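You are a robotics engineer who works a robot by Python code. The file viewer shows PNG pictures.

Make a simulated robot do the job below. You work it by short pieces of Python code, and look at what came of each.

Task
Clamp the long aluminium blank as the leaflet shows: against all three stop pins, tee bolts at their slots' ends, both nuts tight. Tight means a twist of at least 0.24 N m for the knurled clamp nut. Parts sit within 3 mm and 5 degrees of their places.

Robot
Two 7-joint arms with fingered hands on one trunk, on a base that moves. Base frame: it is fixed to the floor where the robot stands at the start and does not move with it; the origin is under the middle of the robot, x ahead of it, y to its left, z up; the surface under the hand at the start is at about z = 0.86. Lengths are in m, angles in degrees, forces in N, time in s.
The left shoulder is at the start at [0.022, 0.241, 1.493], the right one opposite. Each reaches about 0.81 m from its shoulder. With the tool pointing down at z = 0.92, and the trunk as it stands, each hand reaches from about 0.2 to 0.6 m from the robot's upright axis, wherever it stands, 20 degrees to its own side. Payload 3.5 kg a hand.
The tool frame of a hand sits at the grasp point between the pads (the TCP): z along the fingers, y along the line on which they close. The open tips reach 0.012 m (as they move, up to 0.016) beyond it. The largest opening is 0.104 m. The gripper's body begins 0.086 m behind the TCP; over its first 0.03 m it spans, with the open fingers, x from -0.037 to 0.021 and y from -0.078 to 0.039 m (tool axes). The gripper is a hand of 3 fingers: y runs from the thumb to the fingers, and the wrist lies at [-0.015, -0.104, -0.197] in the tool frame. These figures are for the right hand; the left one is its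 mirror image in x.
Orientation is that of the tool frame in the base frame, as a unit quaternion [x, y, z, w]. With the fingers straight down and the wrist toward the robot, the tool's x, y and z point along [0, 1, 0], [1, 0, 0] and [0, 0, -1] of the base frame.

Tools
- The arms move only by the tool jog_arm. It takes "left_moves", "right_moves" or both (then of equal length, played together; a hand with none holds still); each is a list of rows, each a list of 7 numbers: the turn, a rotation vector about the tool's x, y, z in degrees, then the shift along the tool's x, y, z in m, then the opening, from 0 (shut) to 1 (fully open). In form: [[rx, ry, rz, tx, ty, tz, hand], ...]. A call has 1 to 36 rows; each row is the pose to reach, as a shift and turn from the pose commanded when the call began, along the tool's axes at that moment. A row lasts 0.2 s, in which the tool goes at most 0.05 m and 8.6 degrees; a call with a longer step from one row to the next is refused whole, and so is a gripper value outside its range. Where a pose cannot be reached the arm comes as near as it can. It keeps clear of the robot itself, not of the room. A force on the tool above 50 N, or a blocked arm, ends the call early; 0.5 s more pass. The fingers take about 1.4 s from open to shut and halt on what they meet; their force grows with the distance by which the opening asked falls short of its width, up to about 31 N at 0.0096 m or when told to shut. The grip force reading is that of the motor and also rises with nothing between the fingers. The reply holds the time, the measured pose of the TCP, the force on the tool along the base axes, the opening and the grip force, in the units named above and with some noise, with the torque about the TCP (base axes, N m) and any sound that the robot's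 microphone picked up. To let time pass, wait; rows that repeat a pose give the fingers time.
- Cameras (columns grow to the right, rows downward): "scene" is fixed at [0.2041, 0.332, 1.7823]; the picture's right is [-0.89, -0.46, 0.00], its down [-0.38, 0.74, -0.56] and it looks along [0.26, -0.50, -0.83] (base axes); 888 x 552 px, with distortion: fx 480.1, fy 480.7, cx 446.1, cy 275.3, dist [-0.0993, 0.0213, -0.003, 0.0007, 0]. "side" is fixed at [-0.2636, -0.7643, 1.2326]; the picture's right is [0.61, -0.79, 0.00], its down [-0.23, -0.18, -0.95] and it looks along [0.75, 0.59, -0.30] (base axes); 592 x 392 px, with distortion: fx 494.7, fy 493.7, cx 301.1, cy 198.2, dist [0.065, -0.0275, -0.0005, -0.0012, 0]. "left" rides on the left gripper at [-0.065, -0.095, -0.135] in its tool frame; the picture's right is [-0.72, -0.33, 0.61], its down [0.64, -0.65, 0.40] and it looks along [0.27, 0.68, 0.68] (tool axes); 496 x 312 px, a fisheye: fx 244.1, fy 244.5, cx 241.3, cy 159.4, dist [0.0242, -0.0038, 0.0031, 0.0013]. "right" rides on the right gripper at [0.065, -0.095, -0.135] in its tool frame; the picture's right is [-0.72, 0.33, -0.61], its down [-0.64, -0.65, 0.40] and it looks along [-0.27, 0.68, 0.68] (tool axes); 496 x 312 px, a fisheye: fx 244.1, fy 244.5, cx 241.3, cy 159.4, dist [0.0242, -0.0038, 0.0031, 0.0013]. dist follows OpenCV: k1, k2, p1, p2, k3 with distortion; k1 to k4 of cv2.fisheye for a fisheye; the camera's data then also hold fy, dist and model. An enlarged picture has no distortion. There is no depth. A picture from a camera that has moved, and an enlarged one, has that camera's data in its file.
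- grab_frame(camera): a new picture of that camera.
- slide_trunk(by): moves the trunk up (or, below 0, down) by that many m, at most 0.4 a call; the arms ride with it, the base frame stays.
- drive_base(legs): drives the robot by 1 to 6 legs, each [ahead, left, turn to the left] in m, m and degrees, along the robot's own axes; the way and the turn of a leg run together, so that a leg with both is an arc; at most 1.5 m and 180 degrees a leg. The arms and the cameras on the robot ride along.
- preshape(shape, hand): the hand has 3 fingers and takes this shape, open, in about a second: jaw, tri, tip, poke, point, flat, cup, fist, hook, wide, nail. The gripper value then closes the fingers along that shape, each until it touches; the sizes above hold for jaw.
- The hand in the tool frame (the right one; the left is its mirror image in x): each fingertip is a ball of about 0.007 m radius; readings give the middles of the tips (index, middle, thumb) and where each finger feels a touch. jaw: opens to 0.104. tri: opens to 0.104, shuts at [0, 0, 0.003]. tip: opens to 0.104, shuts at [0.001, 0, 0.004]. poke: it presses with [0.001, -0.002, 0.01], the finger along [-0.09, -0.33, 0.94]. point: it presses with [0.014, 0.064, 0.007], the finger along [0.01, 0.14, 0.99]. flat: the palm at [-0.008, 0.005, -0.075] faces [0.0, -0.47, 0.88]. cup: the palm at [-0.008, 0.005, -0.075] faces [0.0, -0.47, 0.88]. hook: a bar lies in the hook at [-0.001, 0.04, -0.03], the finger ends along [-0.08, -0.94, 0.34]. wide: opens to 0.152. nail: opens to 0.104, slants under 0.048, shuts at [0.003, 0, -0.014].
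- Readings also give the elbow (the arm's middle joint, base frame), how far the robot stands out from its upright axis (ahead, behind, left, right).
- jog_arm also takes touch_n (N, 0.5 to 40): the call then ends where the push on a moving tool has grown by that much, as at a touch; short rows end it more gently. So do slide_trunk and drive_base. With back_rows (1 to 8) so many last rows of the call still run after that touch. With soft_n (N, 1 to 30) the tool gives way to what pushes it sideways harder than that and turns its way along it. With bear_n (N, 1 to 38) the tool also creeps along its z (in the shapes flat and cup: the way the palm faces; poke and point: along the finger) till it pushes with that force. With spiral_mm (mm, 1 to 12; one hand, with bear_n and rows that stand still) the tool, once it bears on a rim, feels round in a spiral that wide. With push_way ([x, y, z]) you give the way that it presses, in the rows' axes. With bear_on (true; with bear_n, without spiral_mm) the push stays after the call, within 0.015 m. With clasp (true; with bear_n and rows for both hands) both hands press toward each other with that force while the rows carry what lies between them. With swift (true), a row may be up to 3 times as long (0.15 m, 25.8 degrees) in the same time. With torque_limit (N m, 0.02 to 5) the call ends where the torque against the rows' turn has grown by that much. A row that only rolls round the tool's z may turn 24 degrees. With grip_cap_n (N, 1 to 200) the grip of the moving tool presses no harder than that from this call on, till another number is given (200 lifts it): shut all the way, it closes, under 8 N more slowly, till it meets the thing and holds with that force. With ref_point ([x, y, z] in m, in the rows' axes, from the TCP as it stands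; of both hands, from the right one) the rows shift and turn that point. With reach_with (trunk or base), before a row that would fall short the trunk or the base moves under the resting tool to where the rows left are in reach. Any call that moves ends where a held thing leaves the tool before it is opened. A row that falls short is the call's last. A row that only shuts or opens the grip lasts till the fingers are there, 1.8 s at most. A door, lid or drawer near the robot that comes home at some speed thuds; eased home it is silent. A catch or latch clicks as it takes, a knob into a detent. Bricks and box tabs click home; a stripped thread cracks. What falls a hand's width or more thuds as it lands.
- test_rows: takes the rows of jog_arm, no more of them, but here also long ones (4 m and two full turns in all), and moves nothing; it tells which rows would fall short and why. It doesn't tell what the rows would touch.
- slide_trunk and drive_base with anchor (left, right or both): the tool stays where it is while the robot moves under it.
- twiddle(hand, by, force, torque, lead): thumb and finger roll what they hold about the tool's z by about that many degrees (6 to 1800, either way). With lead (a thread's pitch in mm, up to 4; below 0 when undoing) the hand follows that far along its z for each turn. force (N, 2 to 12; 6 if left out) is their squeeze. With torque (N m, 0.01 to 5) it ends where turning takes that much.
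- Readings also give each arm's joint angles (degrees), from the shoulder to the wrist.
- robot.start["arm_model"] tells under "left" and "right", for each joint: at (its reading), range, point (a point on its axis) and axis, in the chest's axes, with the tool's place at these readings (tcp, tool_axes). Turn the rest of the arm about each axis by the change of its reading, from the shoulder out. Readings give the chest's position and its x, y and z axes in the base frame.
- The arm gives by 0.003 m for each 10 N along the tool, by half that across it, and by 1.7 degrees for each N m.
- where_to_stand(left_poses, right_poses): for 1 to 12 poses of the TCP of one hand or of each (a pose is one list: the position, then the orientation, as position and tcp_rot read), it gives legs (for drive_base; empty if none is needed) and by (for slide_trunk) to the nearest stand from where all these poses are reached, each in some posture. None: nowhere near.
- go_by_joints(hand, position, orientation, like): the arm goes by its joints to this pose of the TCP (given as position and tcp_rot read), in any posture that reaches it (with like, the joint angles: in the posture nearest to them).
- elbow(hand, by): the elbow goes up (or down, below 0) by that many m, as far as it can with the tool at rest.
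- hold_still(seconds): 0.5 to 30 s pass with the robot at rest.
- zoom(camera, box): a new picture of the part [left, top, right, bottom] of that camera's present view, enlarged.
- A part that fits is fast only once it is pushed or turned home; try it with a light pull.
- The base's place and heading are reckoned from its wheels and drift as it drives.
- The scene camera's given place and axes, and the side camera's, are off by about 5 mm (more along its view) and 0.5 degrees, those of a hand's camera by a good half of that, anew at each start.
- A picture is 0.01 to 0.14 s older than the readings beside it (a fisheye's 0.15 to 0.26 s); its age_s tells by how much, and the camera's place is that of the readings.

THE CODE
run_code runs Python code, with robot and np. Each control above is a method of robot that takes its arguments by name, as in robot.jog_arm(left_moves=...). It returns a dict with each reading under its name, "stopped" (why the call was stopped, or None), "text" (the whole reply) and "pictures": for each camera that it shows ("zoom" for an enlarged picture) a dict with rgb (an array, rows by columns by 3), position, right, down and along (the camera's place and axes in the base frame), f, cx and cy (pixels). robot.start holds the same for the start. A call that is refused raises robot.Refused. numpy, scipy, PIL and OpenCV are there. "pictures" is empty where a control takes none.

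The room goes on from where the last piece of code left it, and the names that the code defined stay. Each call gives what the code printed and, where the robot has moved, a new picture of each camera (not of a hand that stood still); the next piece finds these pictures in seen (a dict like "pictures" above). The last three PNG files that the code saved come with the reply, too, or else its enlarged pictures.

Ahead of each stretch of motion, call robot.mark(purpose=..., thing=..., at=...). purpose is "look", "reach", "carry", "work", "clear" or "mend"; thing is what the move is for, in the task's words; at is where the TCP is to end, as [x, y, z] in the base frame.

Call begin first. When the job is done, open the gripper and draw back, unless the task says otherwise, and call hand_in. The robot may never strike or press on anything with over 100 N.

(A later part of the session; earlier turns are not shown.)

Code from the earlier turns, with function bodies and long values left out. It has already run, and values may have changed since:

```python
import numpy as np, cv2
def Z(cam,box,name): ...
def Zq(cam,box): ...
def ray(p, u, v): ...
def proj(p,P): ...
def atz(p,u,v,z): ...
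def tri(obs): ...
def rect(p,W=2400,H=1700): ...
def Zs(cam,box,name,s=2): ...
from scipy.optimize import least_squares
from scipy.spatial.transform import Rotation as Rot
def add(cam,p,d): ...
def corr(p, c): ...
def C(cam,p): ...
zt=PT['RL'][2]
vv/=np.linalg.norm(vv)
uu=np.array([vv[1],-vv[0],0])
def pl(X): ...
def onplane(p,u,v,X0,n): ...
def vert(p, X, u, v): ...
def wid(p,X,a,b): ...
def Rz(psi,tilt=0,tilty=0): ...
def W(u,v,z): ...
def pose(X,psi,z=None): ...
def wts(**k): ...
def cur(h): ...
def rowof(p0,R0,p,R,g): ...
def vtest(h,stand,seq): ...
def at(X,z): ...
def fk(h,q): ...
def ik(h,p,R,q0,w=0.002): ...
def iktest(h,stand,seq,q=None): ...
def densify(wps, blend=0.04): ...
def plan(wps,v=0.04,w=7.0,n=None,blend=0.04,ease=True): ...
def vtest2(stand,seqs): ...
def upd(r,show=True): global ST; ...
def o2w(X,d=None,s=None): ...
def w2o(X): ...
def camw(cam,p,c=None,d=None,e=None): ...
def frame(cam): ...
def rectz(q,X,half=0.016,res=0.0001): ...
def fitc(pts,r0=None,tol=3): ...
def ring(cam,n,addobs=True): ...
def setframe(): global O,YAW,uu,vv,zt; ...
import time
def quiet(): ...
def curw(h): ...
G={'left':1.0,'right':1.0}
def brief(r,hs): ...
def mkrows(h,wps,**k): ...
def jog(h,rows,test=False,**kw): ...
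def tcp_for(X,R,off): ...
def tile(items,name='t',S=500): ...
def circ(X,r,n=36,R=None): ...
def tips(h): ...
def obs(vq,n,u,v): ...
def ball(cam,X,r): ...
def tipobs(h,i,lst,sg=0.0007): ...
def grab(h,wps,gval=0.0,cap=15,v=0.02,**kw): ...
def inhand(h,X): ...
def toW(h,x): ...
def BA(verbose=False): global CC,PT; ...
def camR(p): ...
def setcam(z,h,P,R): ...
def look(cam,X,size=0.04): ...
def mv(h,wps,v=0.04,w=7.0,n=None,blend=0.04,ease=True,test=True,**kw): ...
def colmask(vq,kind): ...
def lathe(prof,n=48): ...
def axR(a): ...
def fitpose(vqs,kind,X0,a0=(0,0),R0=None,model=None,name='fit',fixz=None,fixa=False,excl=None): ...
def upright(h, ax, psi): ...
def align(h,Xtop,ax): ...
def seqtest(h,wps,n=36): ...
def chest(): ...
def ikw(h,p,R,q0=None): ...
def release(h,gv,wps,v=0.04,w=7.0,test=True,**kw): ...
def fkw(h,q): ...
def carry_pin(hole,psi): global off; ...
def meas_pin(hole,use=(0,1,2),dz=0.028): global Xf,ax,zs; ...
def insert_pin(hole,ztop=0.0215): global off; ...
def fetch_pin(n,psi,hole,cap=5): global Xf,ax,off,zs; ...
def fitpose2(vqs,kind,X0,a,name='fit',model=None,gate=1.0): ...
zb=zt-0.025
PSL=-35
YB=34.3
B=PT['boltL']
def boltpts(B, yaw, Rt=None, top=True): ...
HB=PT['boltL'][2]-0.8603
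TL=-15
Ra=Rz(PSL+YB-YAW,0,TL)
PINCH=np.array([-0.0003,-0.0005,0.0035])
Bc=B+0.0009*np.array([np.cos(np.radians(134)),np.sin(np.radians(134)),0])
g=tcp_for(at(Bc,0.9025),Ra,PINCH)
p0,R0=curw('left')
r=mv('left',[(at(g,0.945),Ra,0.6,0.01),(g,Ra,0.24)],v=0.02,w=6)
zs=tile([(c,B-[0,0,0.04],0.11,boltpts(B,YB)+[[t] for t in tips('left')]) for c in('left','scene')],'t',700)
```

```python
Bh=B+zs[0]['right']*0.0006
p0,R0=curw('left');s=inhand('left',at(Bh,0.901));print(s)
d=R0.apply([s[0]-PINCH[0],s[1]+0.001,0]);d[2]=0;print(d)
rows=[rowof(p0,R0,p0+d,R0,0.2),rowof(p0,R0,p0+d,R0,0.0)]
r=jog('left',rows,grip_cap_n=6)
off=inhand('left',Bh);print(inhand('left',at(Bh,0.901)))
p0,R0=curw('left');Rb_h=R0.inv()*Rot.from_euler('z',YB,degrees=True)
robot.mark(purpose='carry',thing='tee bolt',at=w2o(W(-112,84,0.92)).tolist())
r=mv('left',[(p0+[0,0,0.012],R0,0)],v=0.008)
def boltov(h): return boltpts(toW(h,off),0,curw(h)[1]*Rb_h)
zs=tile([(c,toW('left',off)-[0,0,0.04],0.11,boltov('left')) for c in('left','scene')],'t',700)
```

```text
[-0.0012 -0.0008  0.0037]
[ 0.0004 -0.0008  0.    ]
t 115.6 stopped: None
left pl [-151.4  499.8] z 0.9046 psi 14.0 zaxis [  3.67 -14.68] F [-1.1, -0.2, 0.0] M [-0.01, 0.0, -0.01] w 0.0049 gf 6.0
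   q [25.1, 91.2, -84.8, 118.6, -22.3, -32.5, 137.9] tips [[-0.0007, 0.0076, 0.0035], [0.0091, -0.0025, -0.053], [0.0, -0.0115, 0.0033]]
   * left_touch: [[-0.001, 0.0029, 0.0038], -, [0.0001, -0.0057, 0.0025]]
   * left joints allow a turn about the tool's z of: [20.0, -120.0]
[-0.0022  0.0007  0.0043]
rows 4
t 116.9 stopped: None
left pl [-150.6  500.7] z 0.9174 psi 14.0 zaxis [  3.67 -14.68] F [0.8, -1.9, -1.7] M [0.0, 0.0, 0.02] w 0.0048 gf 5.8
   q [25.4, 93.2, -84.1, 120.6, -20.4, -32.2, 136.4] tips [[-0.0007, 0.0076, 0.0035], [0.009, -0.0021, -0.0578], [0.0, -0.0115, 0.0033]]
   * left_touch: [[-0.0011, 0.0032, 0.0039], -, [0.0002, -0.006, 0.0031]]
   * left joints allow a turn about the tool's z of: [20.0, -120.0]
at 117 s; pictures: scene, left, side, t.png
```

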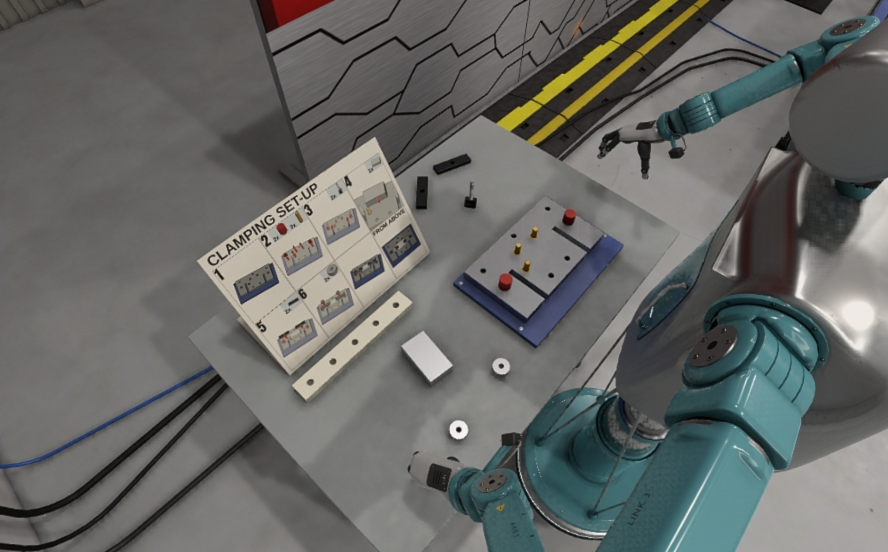

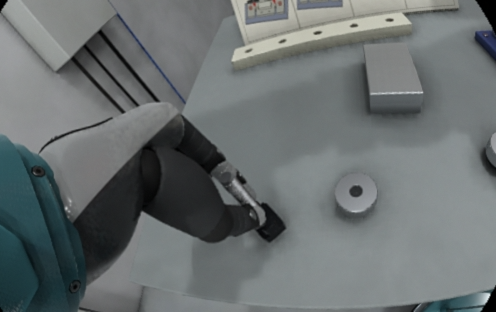

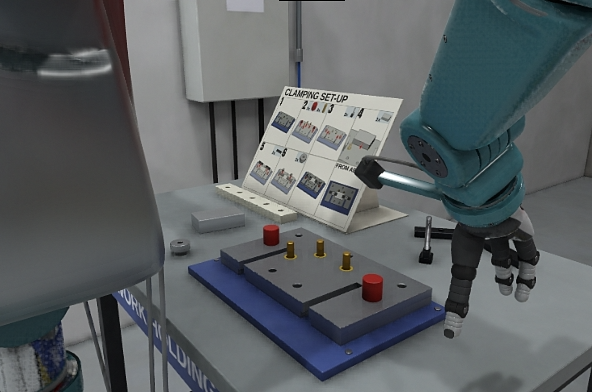

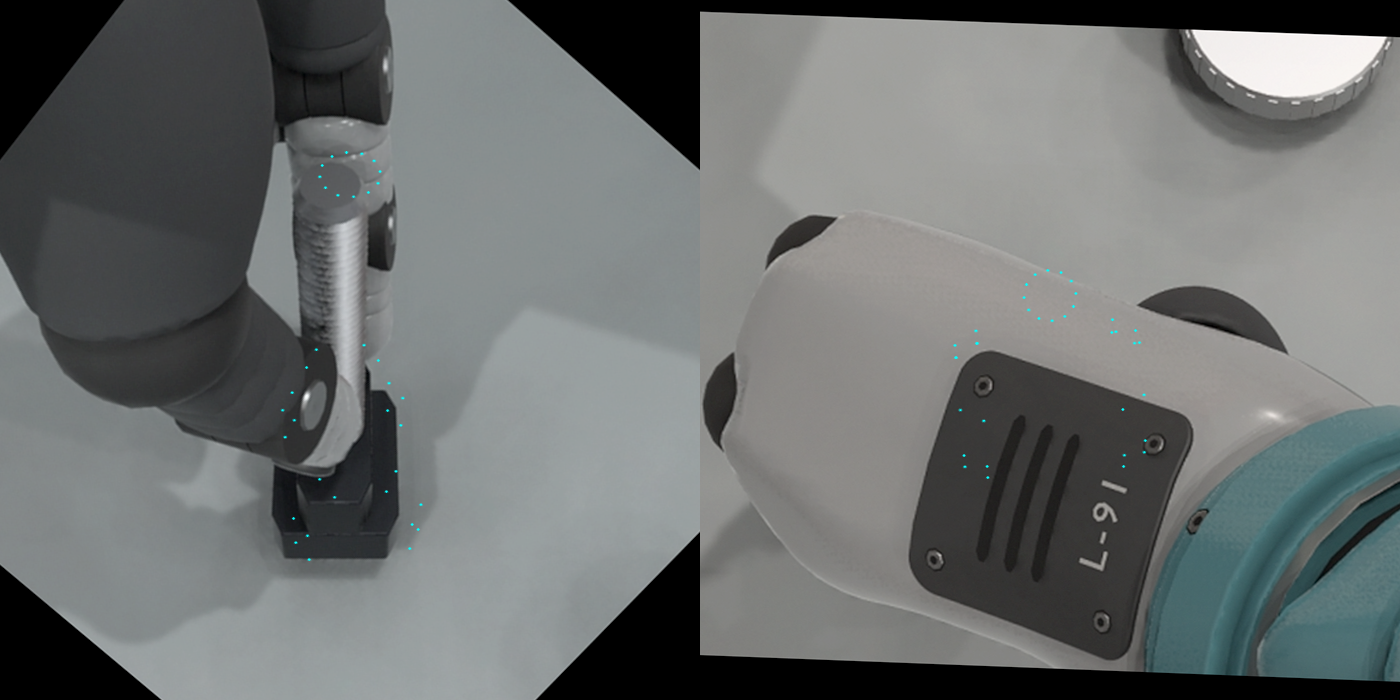

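```python
def pnp(X0,R0,pairs,extra=None,sp=0.004,sr=6):
    # pairs: (view, model point, u, v)
    def f(x):
        X=X0+x[:3]/1000;R=Rot.from_rotvec(np.radians(x[3:]))*R0;o=[]
        for vq,m,u,v in pairs: o+=list((proj(vq,X+R.apply(m))[0]-[u,v])/1.5)
        o+=list(x[:3]/1000/sp)+list(x[3:]/sr)
        if extra: o+=list(extra(X,R))
        return np.array(o)
    s=least_squares(f,np.zeros(6),loss='soft_l1');x=s.x
    X=X0+x[:3]/1000;R=Rot.from_rotvec(np.radians(x[3:]))*R0;M=R.as_matrix()
    print('res',np.round(s.fun[:2*len(pairs)]*1.5,1));print('at',pl(X).round(1),'yaw rel',round(np.degrees(np.arctan2(M[1,0],M[0,0]))-YAW,1),'tilt(u,v)',np.degrees([M[:,2]@uu,M[:,2]@vv]).round(1))
    return X,R
H=HB;z0=zs[0]
pairs=[(z0,[-.0148,.0092,-H],284,557),(z0,[-.0148,-.0092,-H],388,558),(z0,[-.0148,.0092,-H+.01],283,533),(z0,[-.0148,-.0092,-H+.01],389,534),(z0,[.0148,-.0092,-H+.01],385,391),(z0,[.0112,-.0113,-H+.01],397,407),(z0,[0,0,0],330,183),(z0,[-.0112,.0113,-H+.01],273,511),(z0,[-.0112,-.0113,-H+.01],399,513)]
Tm=toW('left',[-0.0004,-0.0014,0.0034])
Xb,Rb=pnp(toW('left',off),curw('left')[1]*Rb_h,pairs,lambda X,R:R.inv().apply(Tm-X)[:2]/0.0007)
def setheld(h,X,R):
    global off,Rb_h
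    off=inhand(h,X);Rb_h=curw(h)[1].inv()*R
def heldpose(X,Robj):
    R=Robj*Rb_h.inv();return X-R.apply(off),R
setheld('left',Xb,Rb)
RS=Rot.from_euler('z',YAW,degrees=True);VS=84.05
g,Rg=heldpose(W(-109,VS,zb+H+0.004),RS);p0,R0=curw('left')
r=mv('left',[(at(p0,0.958),R0,0,(0.025,0.08)),(at(g,0.958)-uu*0.004,Rg,0,(0.05,0.02)),(g,Rg,0)],v=0.032)
zs=tile([(c,toW('left',off)-[0,0,0.052]+uu*0.005,0.12,boltov('left')) for c in('left','side','scene')],'t',650)
```

```text
res [ 1.6 -0.1 -1.3 -0.9 -0.1  0.6 -0.8 -0.2  0.7 -1.1  0.2 -0.8  0.2 -0.2 -1.3  3.8  0.8  2.1]
at [-150.8  499.4   56.2] yaw rel 42.2 tilt(u,v) [-0.4 -0.3]
rows 17
t 120.7 stopped: None
left pl [-105.7   84.3] z 0.9226 psi -28.1 zaxis [ -7.4  -13.06] F [0.0, -0.3, -1.6] M [0.0, 0.01, 0.01] w 0.005 gf 5.8
   q [39.3, 32.4, -87.9, 122.7, 5.6, -67.9, 82.0] tips [[-0.0007, 0.0076, 0.0035], [0.0082, -0.0024, -0.059], [-0.0003, -0.0105, 0.0038]]
   * left_touch: [[-0.0006, 0.0035, 0.004], -, [0.0003, -0.0061, 0.0028]]
   * left joints allow a turn about the tool's z of: [340.0, -60.0]
at 121 s; pictures: scene, left, side, t.png
```

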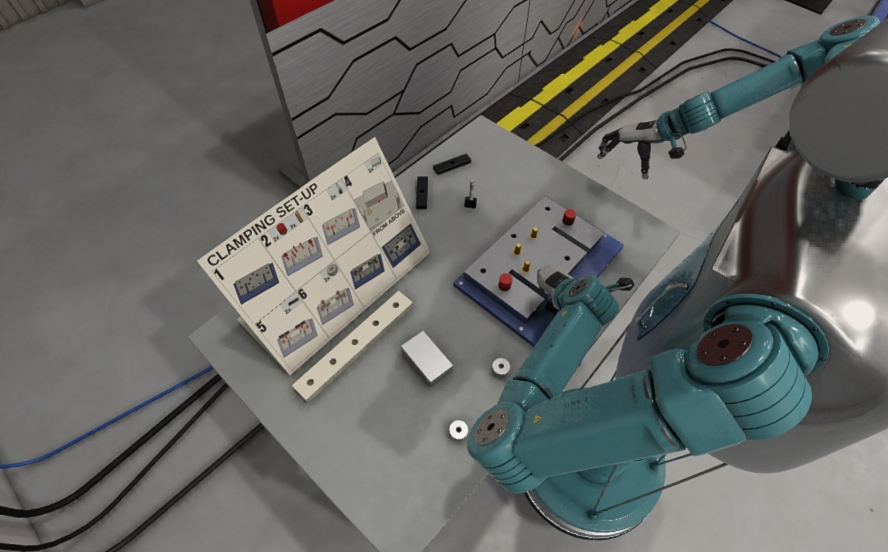

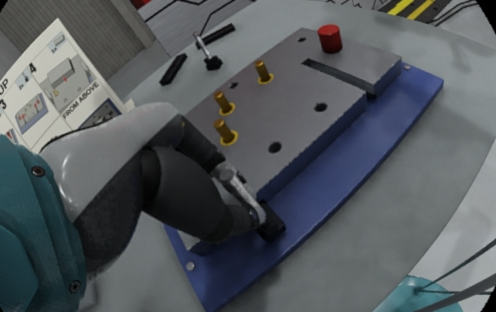

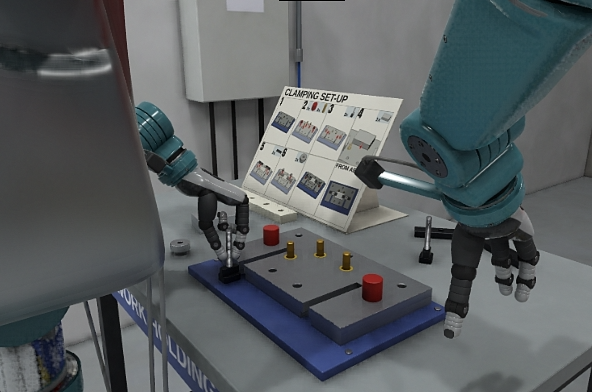

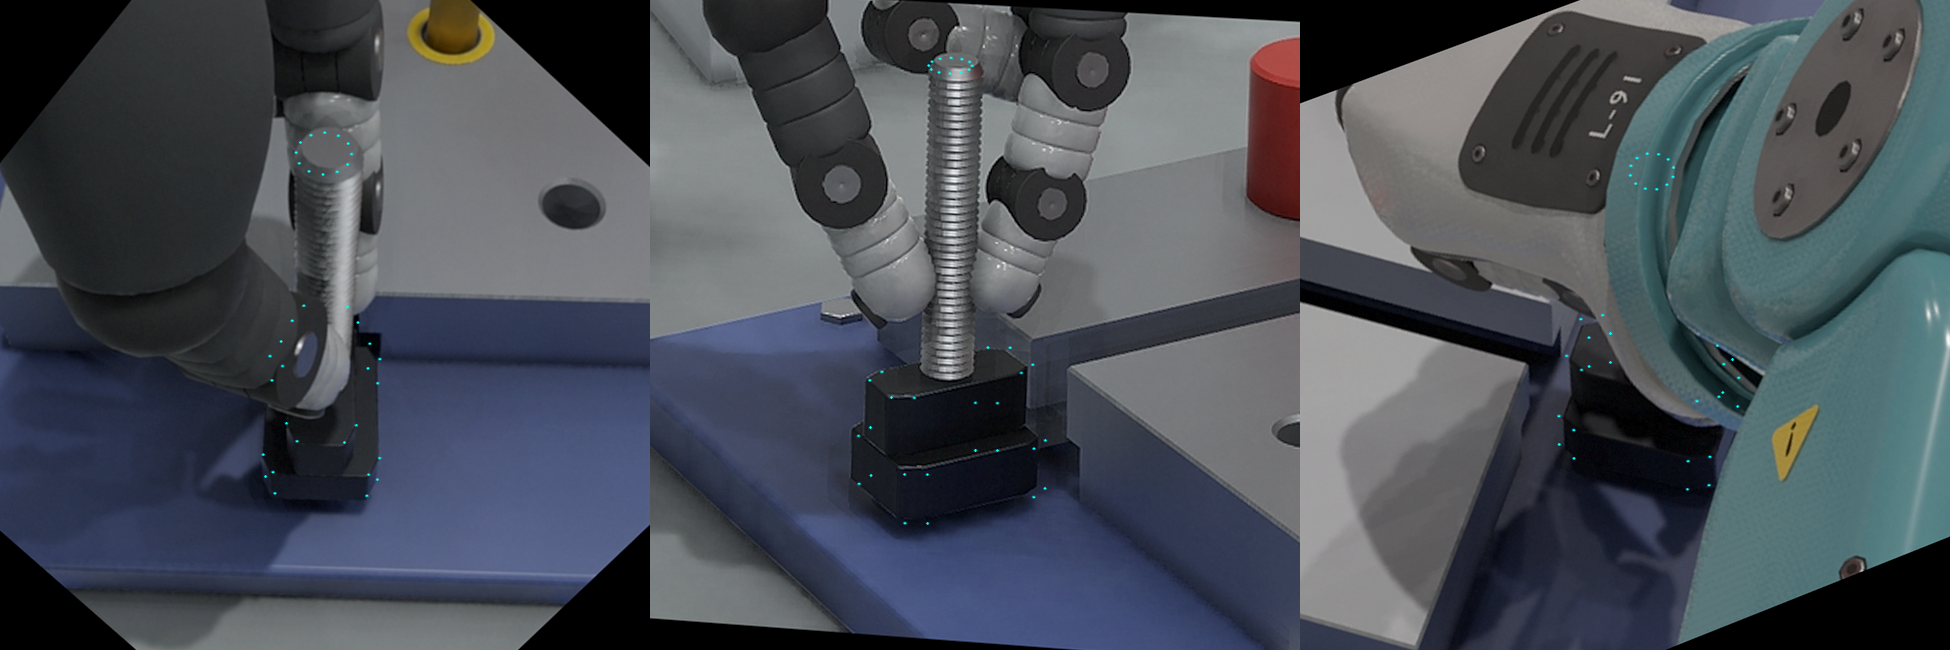

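```python
def mouth(vs):
    return np.array([W(-85.3,vs+a,zt-b/1000) for a,b in((7,0),(7,14),(12,14),(12,25),(-12,25),(-12,14),(-7,14),(-7,0))])
GAM=0.5
zs=tile([(c,toW('left',off)-[0,0,0.072]+uu*0.006,0.065,boltov('left')+[[m] for m in mouth(VS)]) for c in('left','side')],'t',800)
GAM=0.75
```

```text
at 121 s; pictures: t.png
```

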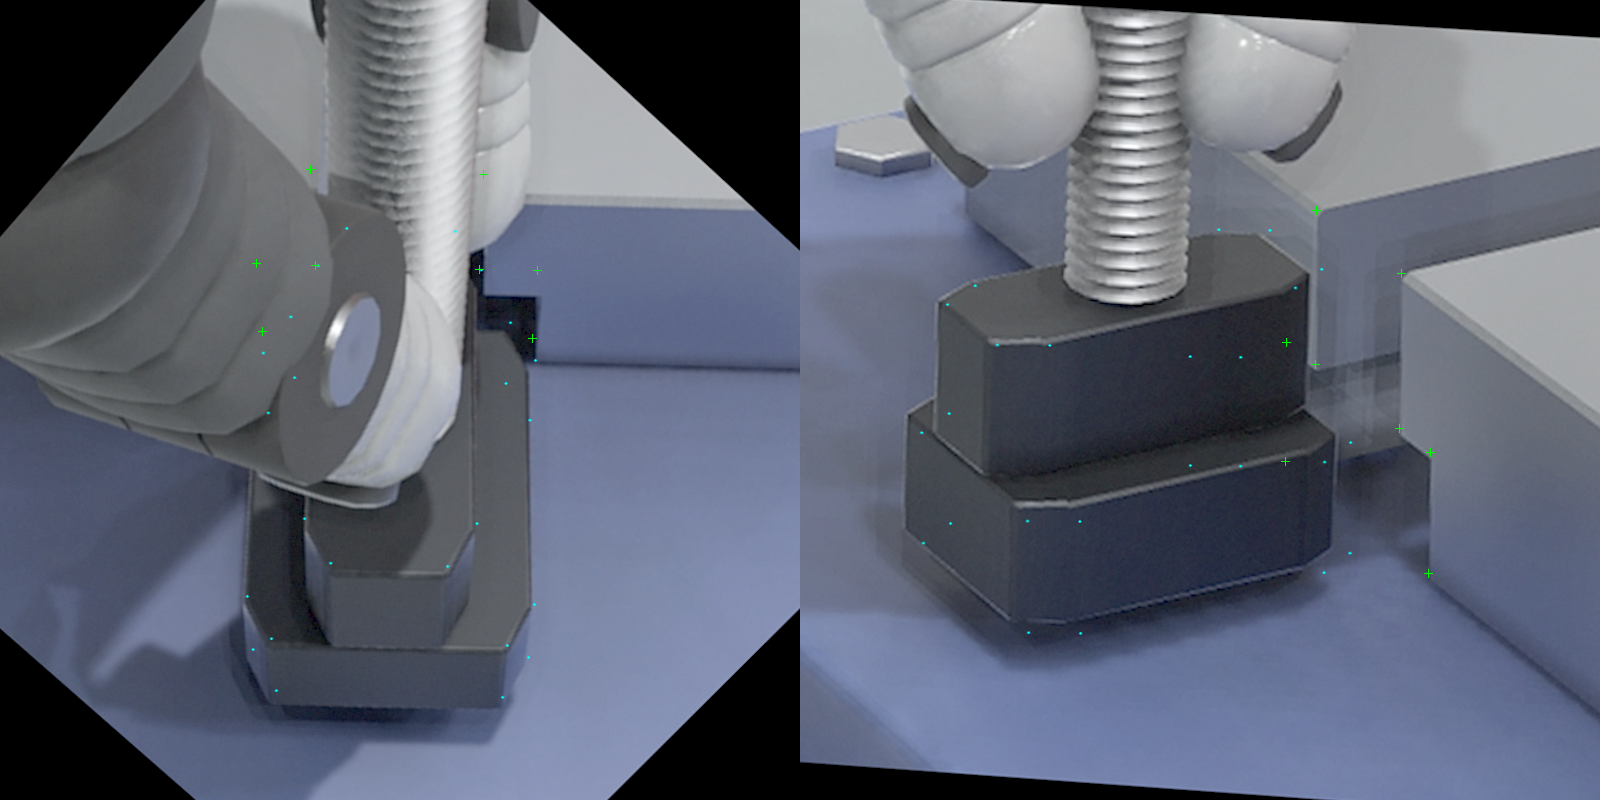

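```python
z0,z1_=zs;ht=0.0102;nt=0.0228
side=[([-.0148,-.0092,-H],214,618),([-.0112,-.0113,-H],268,622),([.0112,-.0113,-H],500,568),([.0148,-.0092,-H],531,546),([-.0148,.0092,-H],107,529),([-.0148,-.0092,-H+ht],214,502),([-.0112,-.0113,-H+ht],270,504),([.0148,-.0092,-H+ht],533,431),([-.0148,.0092,-H+ht],107,413),([-.0148,-.0043,-H+nt],187,340),([-.0112,-.0064,-H+nt],240,342),([-.0148,.0043,-H+nt],138,300),([.0148,-.0043,-H+nt],507,274),([.0148,.0043,-H+nt],458,235)]
hand=[([-.0148,.0092,-H],273,704),([-.0148,-.0092,-H],502,708),([-.0148,.0092,-H+ht],268,646),([-.0148,-.0092,-H+ht],506,650),([-.0112,-.0113,-H+ht],531,607),([-.0112,.0113,-H+ht],245,602),([.0148,-.0092,-H+ht],505,333),([-.0148,.0043,-H+nt],327,572),([-.0148,-.0043,-H+nt],444,574)]
for dy in(25,12):
    pairs=[(z1_,m,u,v) for m,u,v in side]+[(z0,m,u-3,v-dy) for m,u,v in hand]
    Xb,Rb=pnp(toW('left',off),curw('left')[1]*Rb_h,pairs);print('bottom',pl(Xb+Rb.apply([0,0,-H])).round(2))
quiet()
```

```text
res [ 1.  -0.4 -1.  -2.9  8.8 -2.9  3.1  0.5  0.1 -0.1  3.3  0.6 -0.4  0.1  5.1  2.   1.8  2.4  3.7 -4.3  3.1 -4.7  1.7 -4.   5.6 -5.2  1.7 -4.7 -0.5
 18.2 -1.3 17.8 -0.7 19.2 -0.8 18.9  0.9 20.9 -2.6 21.4 -1.4 16.8 -0.  16.7  0.4 16.6]
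at [-104.9   84.    62.3] yaw rel 0.9 tilt(u,v) [ 1.7 -0.1]
bottom [-107.31   84.15  -21.8 ]
res [ 0.9 -0.3 -1.1 -2.8  8.8 -3.   3.1  0.5  0.  -0.   3.2  0.7 -0.5  0.2  5.   2.   1.7  2.5  3.5 -4.2  2.9 -4.7  1.5 -4.   5.4 -5.2  1.5 -4.7 -0.4
  5.3 -1.3  4.9 -0.7  6.3 -0.8  6.1  0.9  8.1 -2.6  8.5 -1.4  3.9 -0.   3.9  0.4  3.8]
at [-104.9   84.    62.3] yaw rel 0.8 tilt(u,v) [ 1.6 -0.1]
bottom [-107.32   84.15  -21.8 ]
at 121 s; pictures: q.png
```

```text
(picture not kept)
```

```python
setheld('left',Xb,Rb)
g1,Rg=heldpose(W(-104,VS,zb+H+0.0002),RS);g2,_=heldpose(W(-101.5,VS,zb+H-0.0002),RS)
r=mv('left',[(g1,Rg,0,0.001),(g2,Rg,0)],v=0.003,w=2,touch_n=3)
print('expected bottom',pl(toW('left',off)+(curw('left')[1]*Rb_h).apply([0,0,-H])).round(2))
GAM=0.5
zs=tile([(c,toW('left',off)-[0,0,0.072]+uu*0.006,0.065,boltov('left')+[[m] for m in mouth(VS)]) for c in('left','side')],'t',700)
GAM=0.75
```

```text
rows 5
t 122.1 stopped: None
left pl [-102.2   85.1] z 0.9207 psi -28.6 zaxis [ -6.39 -13.3 ] F [-0.5, -0.7, -1.1] M [0.02, -0.01, -0.01] w 0.005 gf 6.2
   q [39.1, 32.5, -88.1, 121.7, 4.4, -66.2, 81.5] tips [[-0.0007, 0.0076, 0.0035], [0.0082, -0.0024, -0.059], [-0.0003, -0.0105, 0.0038]]
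   * left_touch: [[-0.0013, 0.0036, 0.0036], -, [0.0003, -0.0064, 0.0034]]
   * left joints allow a turn about the tool's z of: [340.0, -60.0]
expected bottom [-102.86   84.89  -23.73]
at 122 s; pictures: scene, left, side, t.png
```

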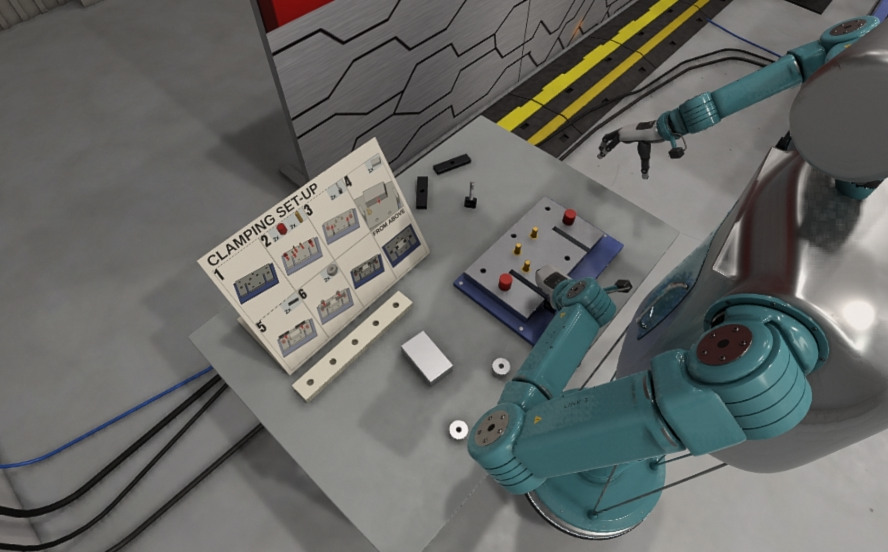

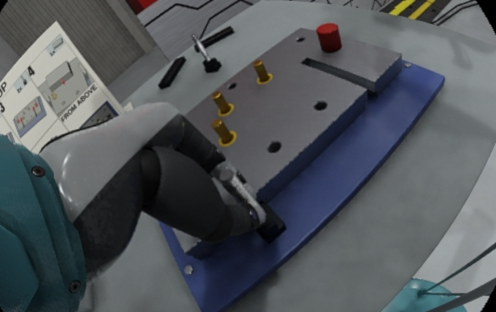

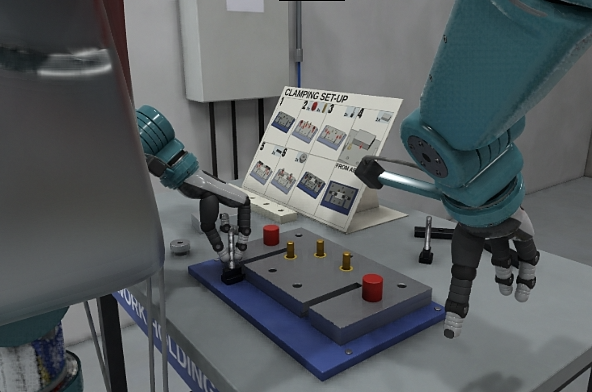

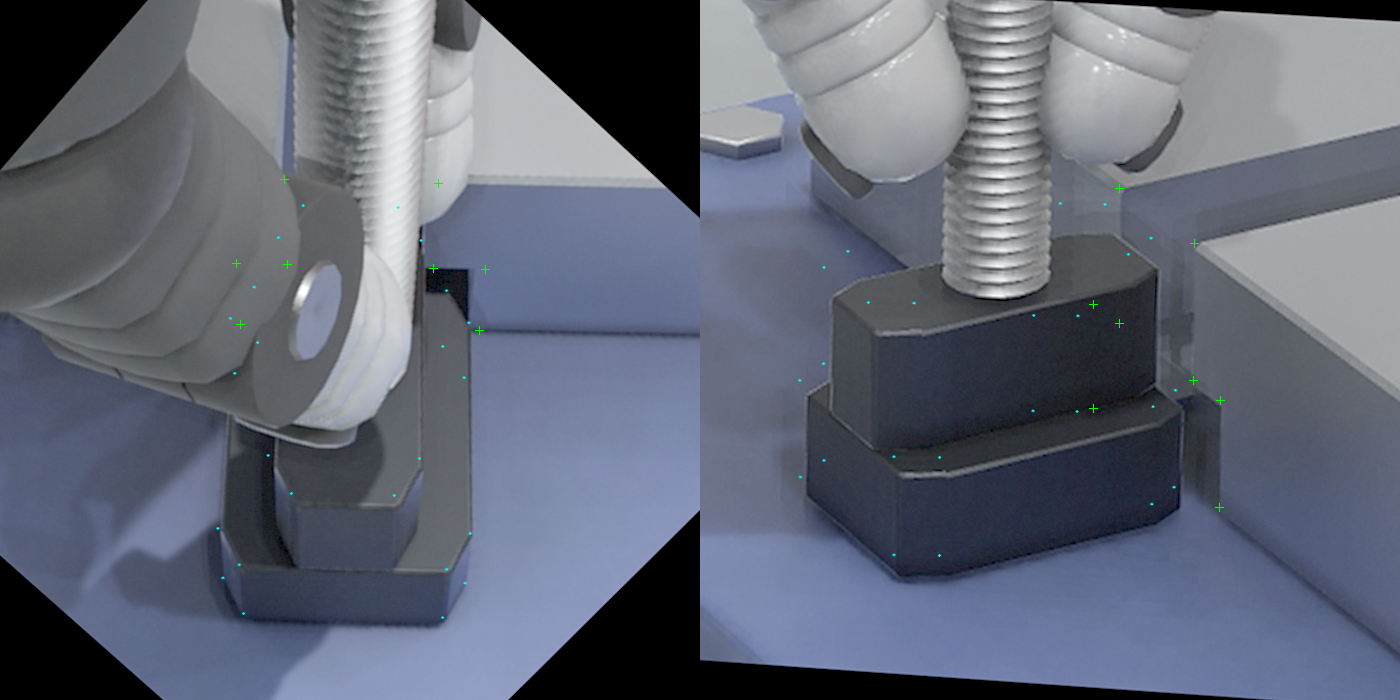

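```python
robot.mark(purpose='work',thing='tee bolt',at=w2o(W(0,VS,0.92)).tolist())
p0,R0=curw('left')
r=mv('left',[(p0+uu*0.003+vv*0.0005-[0,0,0.0004],R0,0,0.001),(p0+uu*0.014+vv*0.0005-[0,0,0.0004],R0,0)],v=0.005,touch_n=3)
GAM=0.55
zs=tile([(c,toW('left',off)-[0,0,0.052]+uu*0.0,0.11,boltov('left')+[[m] for m in mouth(VS)]) for c in('left','side')],'t',600)
GAM=0.75
```

```text
rows 6
t 123.6 stopped: None
left pl [-87.4  84.1] z 0.9191 psi -28.6 zaxis [ -6.39 -13.3 ] F [-0.4, 0.0, -0.4] M [0.0, 0.01, 0.0] w 0.0046 gf 5.7
   q [40.3, 32.1, -87.2, 119.7, 6.4, -64.7, 80.5] tips [[-0.0007, 0.0076, 0.0035], [0.0082, -0.0024, -0.059], [-0.0003, -0.0105, 0.0038]]
   * left_touch: [[-0.0013, 0.0035, 0.0038], -, [0.0001, -0.0061, 0.0029]]
   * left joints allow a turn about the tool's z of: [340.0, -70.0]
at 124 s; pictures: scene, left, side, t.png
```

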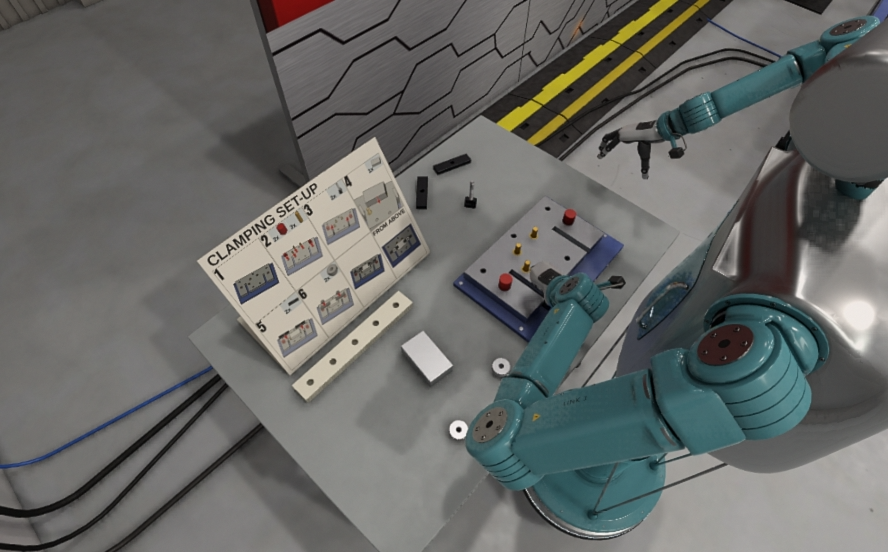

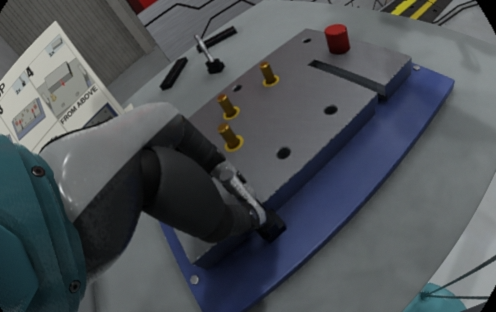

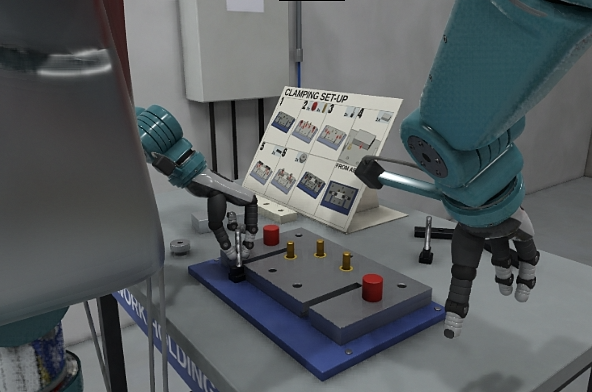

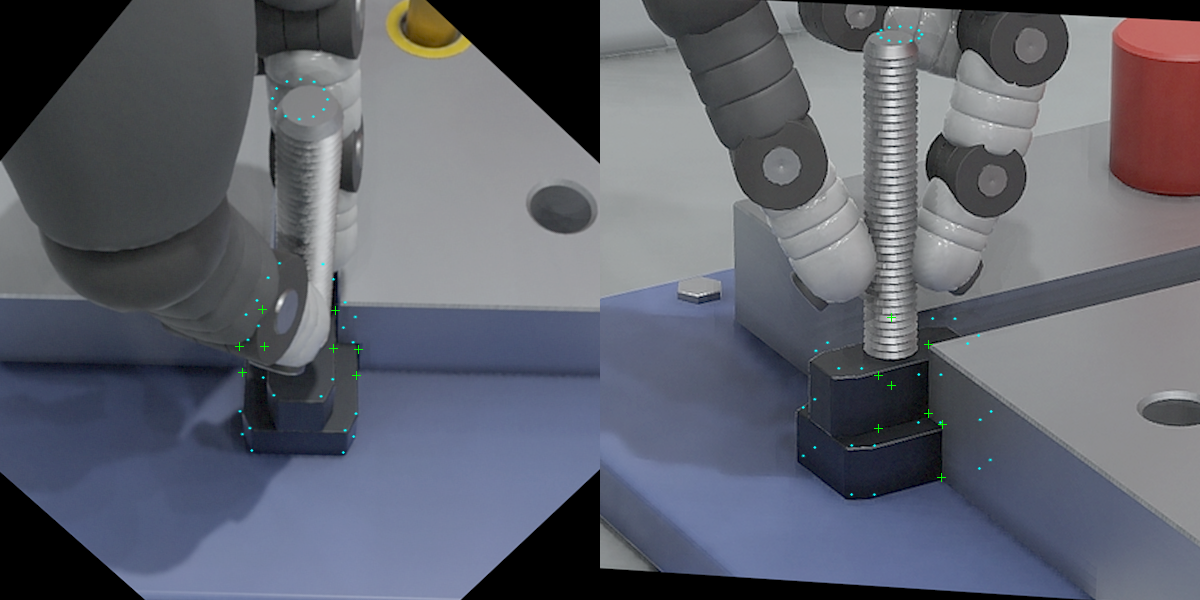

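```python
p0,R0=curw('left')
r=mv('left',[(p0+uu*0.094,R0,0)],v=0.005,touch_n=3)
Bs=W(0.4,VS,zb+H)
GAM=0.55
zs=tile([(c,Bs-[0,0,0.04],0.11,[boltpts(Bs,YAW)[i] for i in(0,3)]) for c in('left','side','scene')],'t',600)
GAM=0.75
```

```text
rows 22
t 128.6 stopped: stopped in row 22 (left hand): the force on the tool changed by as much as was asked; the commanded pose now lies on the row's line, as far along as the tool got
left pl [ 3.5 84. ] z 0.9199 psi -28.6 zaxis [ -6.39 -13.3 ] F [-0.4, -0.2, -0.7] M [-0.02, -0.03, 0.01] w 0.006 gf 6.2
   q [49.1, 27.4, -84.6, 103.6, 19.4, -55.0, 73.4] tips [[-0.001, 0.0067, 0.0032], [0.0082, -0.0024, -0.059], [-0.0006, -0.0124, 0.0035]]
   * left_touch: [[-0.0015, 0.0021, 0.0045], -, [0.0002, -0.0075, 0.0033]]
   * left joints allow a turn about the tool's z of: [50.0, -160.0]
   * stopped in row 22 (left hand): the force on the tool changed by as much as was asked; the commanded pose now lies on the row's line, as far along as the tool got
at 129 s; pictures: scene, left, side, t.png
```

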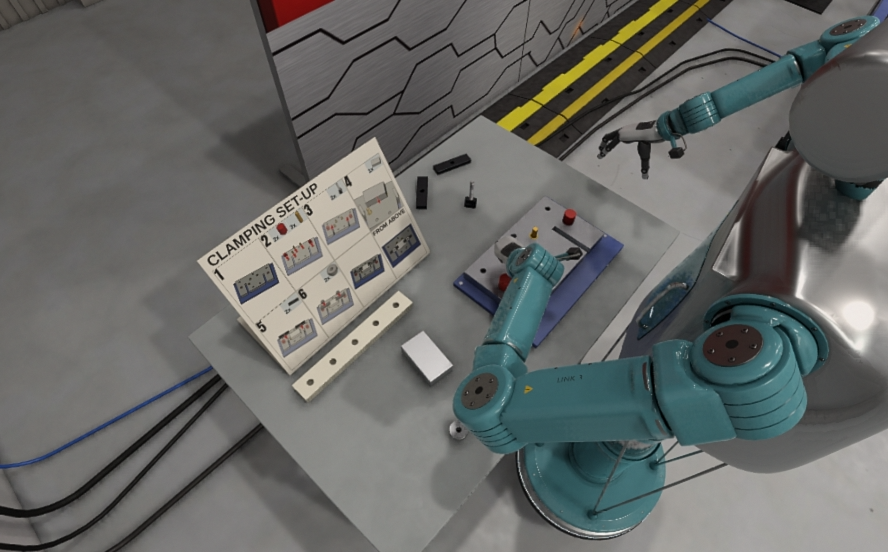

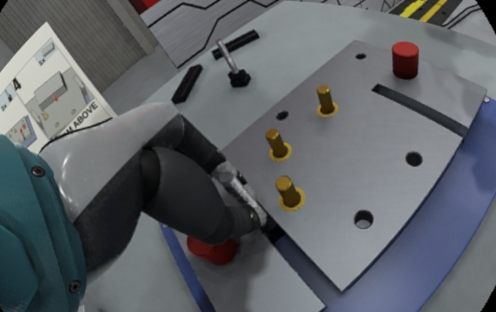

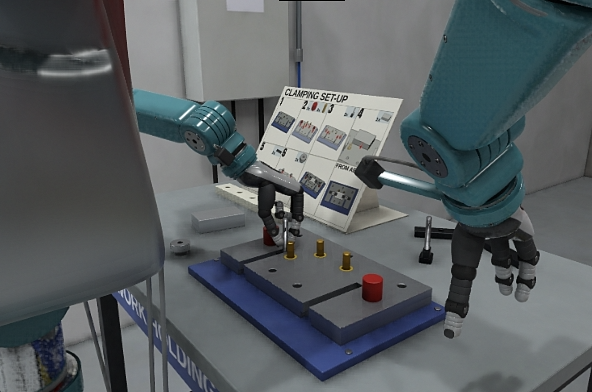

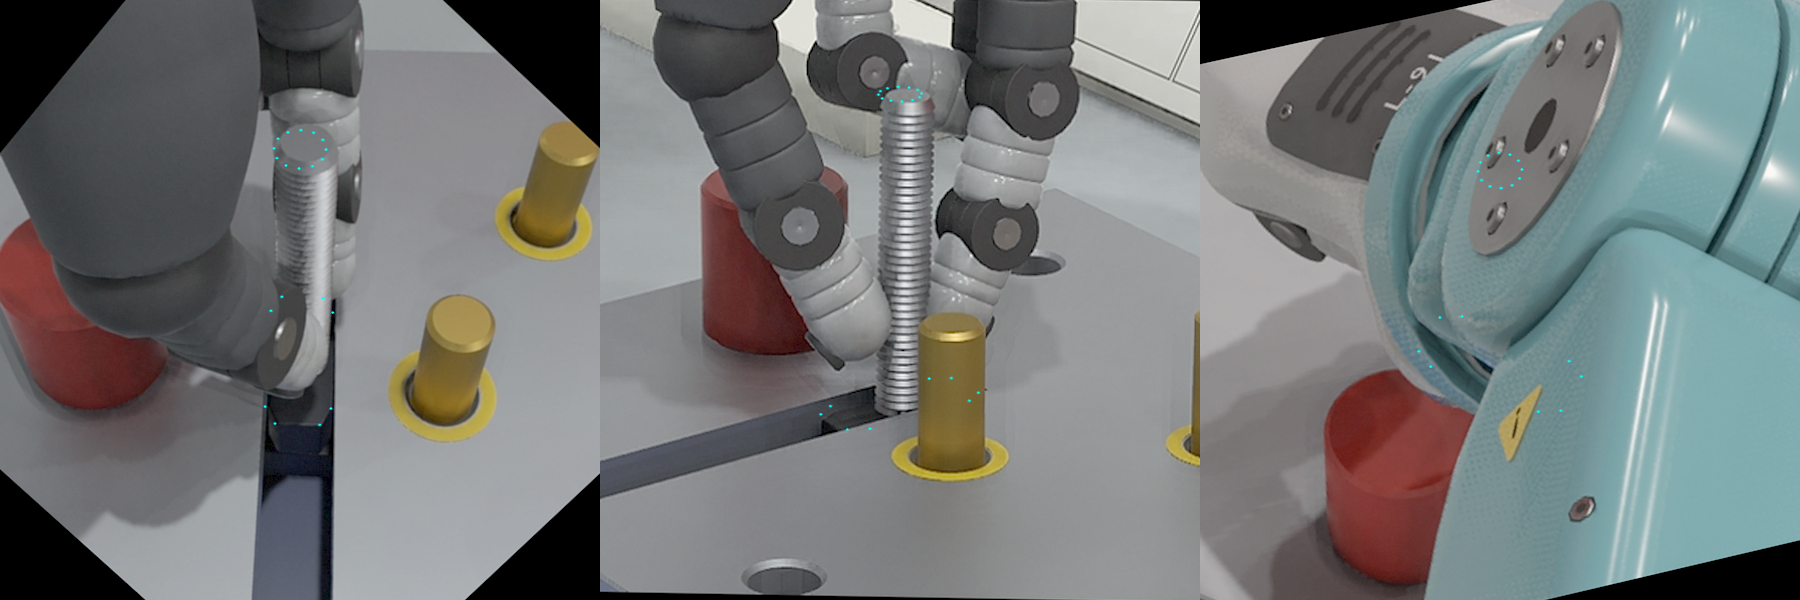

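```python
Bk=np.mean([PT[n] for n in('bBL','bBR','bFL','bFR')],0)
dl=(PT['bBL']+PT['bBR']-PT['bFL']-PT['bFR']);yawK=np.degrees(np.arctan2(dl[1],dl[0]));print(pl(Bk),yawK)
BR=PT['boltR'];YR=19.5;PINR=np.array([0.0003,-0.0005,0.0035])
for ps in(-25,-15,-5):
  for tl in(15,):
    Ra=Rz(ps+YR-YAW,0,tl);Rb_=Rz(ps,0,tl);gR=tcp_for(at(BR,0.9025),Ra,PINR)
    print(ps,tl,seqtest('right',[(at(gR,0.98),Ra),(gR,Ra),(at(gR,0.985),Ra),(W(0,-84,0.985),Rb_),(W(-113,-84,0.957),Rb_),(W(-109,-84,0.92),Rb_),(W(-40,-84,0.92),Rb_)]))
    print(ikw('right',gR,Ra)[0].round(0),ikw('right',W(-109,-84,0.92),Rb_)[0].round(0))
quiet()
```

```text
[ 16.2045 354.6128 -10.6844] -24.43714341456781
-25 15 every row is in reach
[ 53.  12. -41.  38.  60. -45. -12.] [-10.  43. -44. 136. -13. -73.  81.]
-15 15 every row is in reach
[ 62.   3. -21.  12.  60. -48. -44.] [ -6.  49. -46. 136.  -6. -65.  77.]
-5 15 right hand would fall short: row 15, 16, 17 (row 15: the arm is stretched; short by 0.007 m and 0.0 degrees; another posture of the arm reaches the last pose; with reach_with the robot looks for a place from which the rows are in 
[ 63.   4. -37.  11.  77. -49. -53.] [ -3.  54. -47. 135.   2. -57.  70.]
at 129 s; pictures: scene, side, q.png
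```

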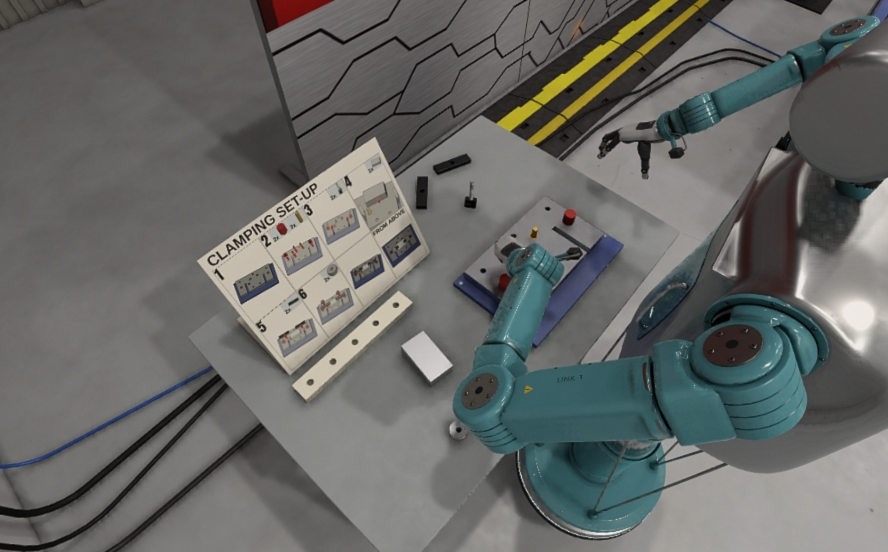

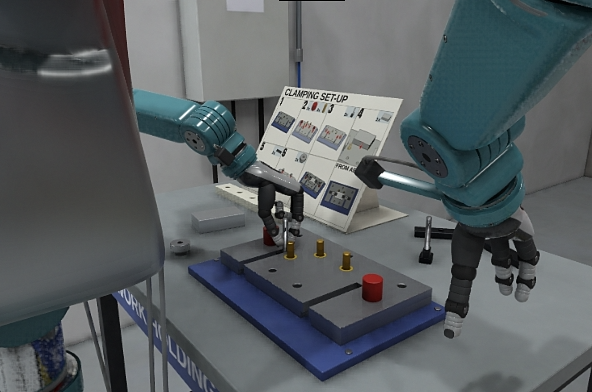

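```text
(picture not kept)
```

```python
def mv2(wl,wr,v=0.04,w=7.0,**kw):
    n=max(len(mkrows('left',wl,v=v,w=w)),len(mkrows('right',wr,v=v,w=w)))
    L=mkrows('left',wl,v=v,w=w,n=n);Rr=mkrows('right',wr,v=v,w=w,n=n);print('rows',n)
    t=robot.test_rows(left_moves=L,right_moves=Rr)['text']
    if 'every row is in reach' not in t: raise RuntimeError(t)
    r=upd(robot.jog_arm(left_moves=L,right_moves=Rr,**kw),False);G['left']=L[-1][6];G['right']=Rr[-1][6];brief(r,['left','right']);time.sleep(0.8);return r
p0,R0=curw('left')
robot.mark(purpose='clear',thing='tee bolt',at=w2o(at(p0,0.985)).tolist())
jog('left',[[0,0,0,0,0,0,0.27]])
PSR=-27;Ra=Rz(PSR+YR-YAW,0,12);gR=tcp_for(at(BR,0.9025),Ra,PINR)
robot.mark(purpose='reach',thing='tee bolt',at=w2o(gR).tolist())
r=upd(robot.preshape(shape='tip',hand='right'),False);G['right']=1.0
RK=Rz(yawK+90);p0,R0=curw('left')
r=mv2([(at(p0,0.995),R0,0.3,(0.025,0.06)),(at(Bk,0.99),RK,1.0,(0.1,0.04)),(at(Bk,0.94),RK,1.0)],[(at(gR,0.98),Ra,0.45,(0.1,0.02)),(at(gR,0.955),Ra,0.4)])
zs=tile([(c,BR-[0,0,0.04],0.11,boltpts(BR,YR)+[[t] for t in tips('right')]) for c in('right','side','scene')],'t',600)
```

```text
t 130.3 stopped: None
left pl [ 3.4 83.9] z 0.9201 psi -28.6 zaxis [ -6.39 -13.3 ] F [-1.0, 0.2, -0.2] M [-0.03, -0.03, 0.01] w 0.0274 gf 0.0
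   q [49.1, 27.4, -84.6, 103.6, 19.4, -55.0, 73.4] tips [[0.0, 0.0206, 0.0035], [0.0084, -0.0042, -0.0477], [-0.0005, -0.0221, 0.0025]]
   * left_mean force: [-0.23, 0.37, 0.01]
   * right_mean force: [0.11, -0.03, 0.21]
   * left joints allow a turn about the tool's z of: [50.0, -160.0]
rows 20
t 135.7 stopped: None
left pl [ 16.4 356.8] z 0.9394 psi 65.3 zaxis [0.27 0.17] F [0.6, -0.5, 0.4] M [0.0, 0.0, 0.0] w 0.1012 gf 0.1
   q [61.2, 36.4, -87.3, 97.4, 38.0, -105.9, 138.0] tips [[0.0001, 0.0577, 0.0017], [0.0088, -0.0043, -0.047], [-0.0003, -0.06, 0.0017]]
right pl [230.4 -31.7] z 0.9554 psi 7.3 zaxis [-1.57 11.86] F [-1.0, -0.3, 0.3] M [-0.02, 0.0, 0.0] w 0.0429 gf 0.0
   q [53.0, 17.2, -44.5, 54.2, 51.2, -51.4, 5.3] tips [[-0.0006, 0.0283, 0.004], [-0.009, -0.004, -0.0466], [-0.0003, -0.0294, 0.0029]]
   * left joints allow a turn about the tool's z of: [120.0, -50.0]
   * right joints allow a turn about the tool's z of: [70.0, -30.0]
at 136 s; pictures: scene, right, left, side, t.png
```

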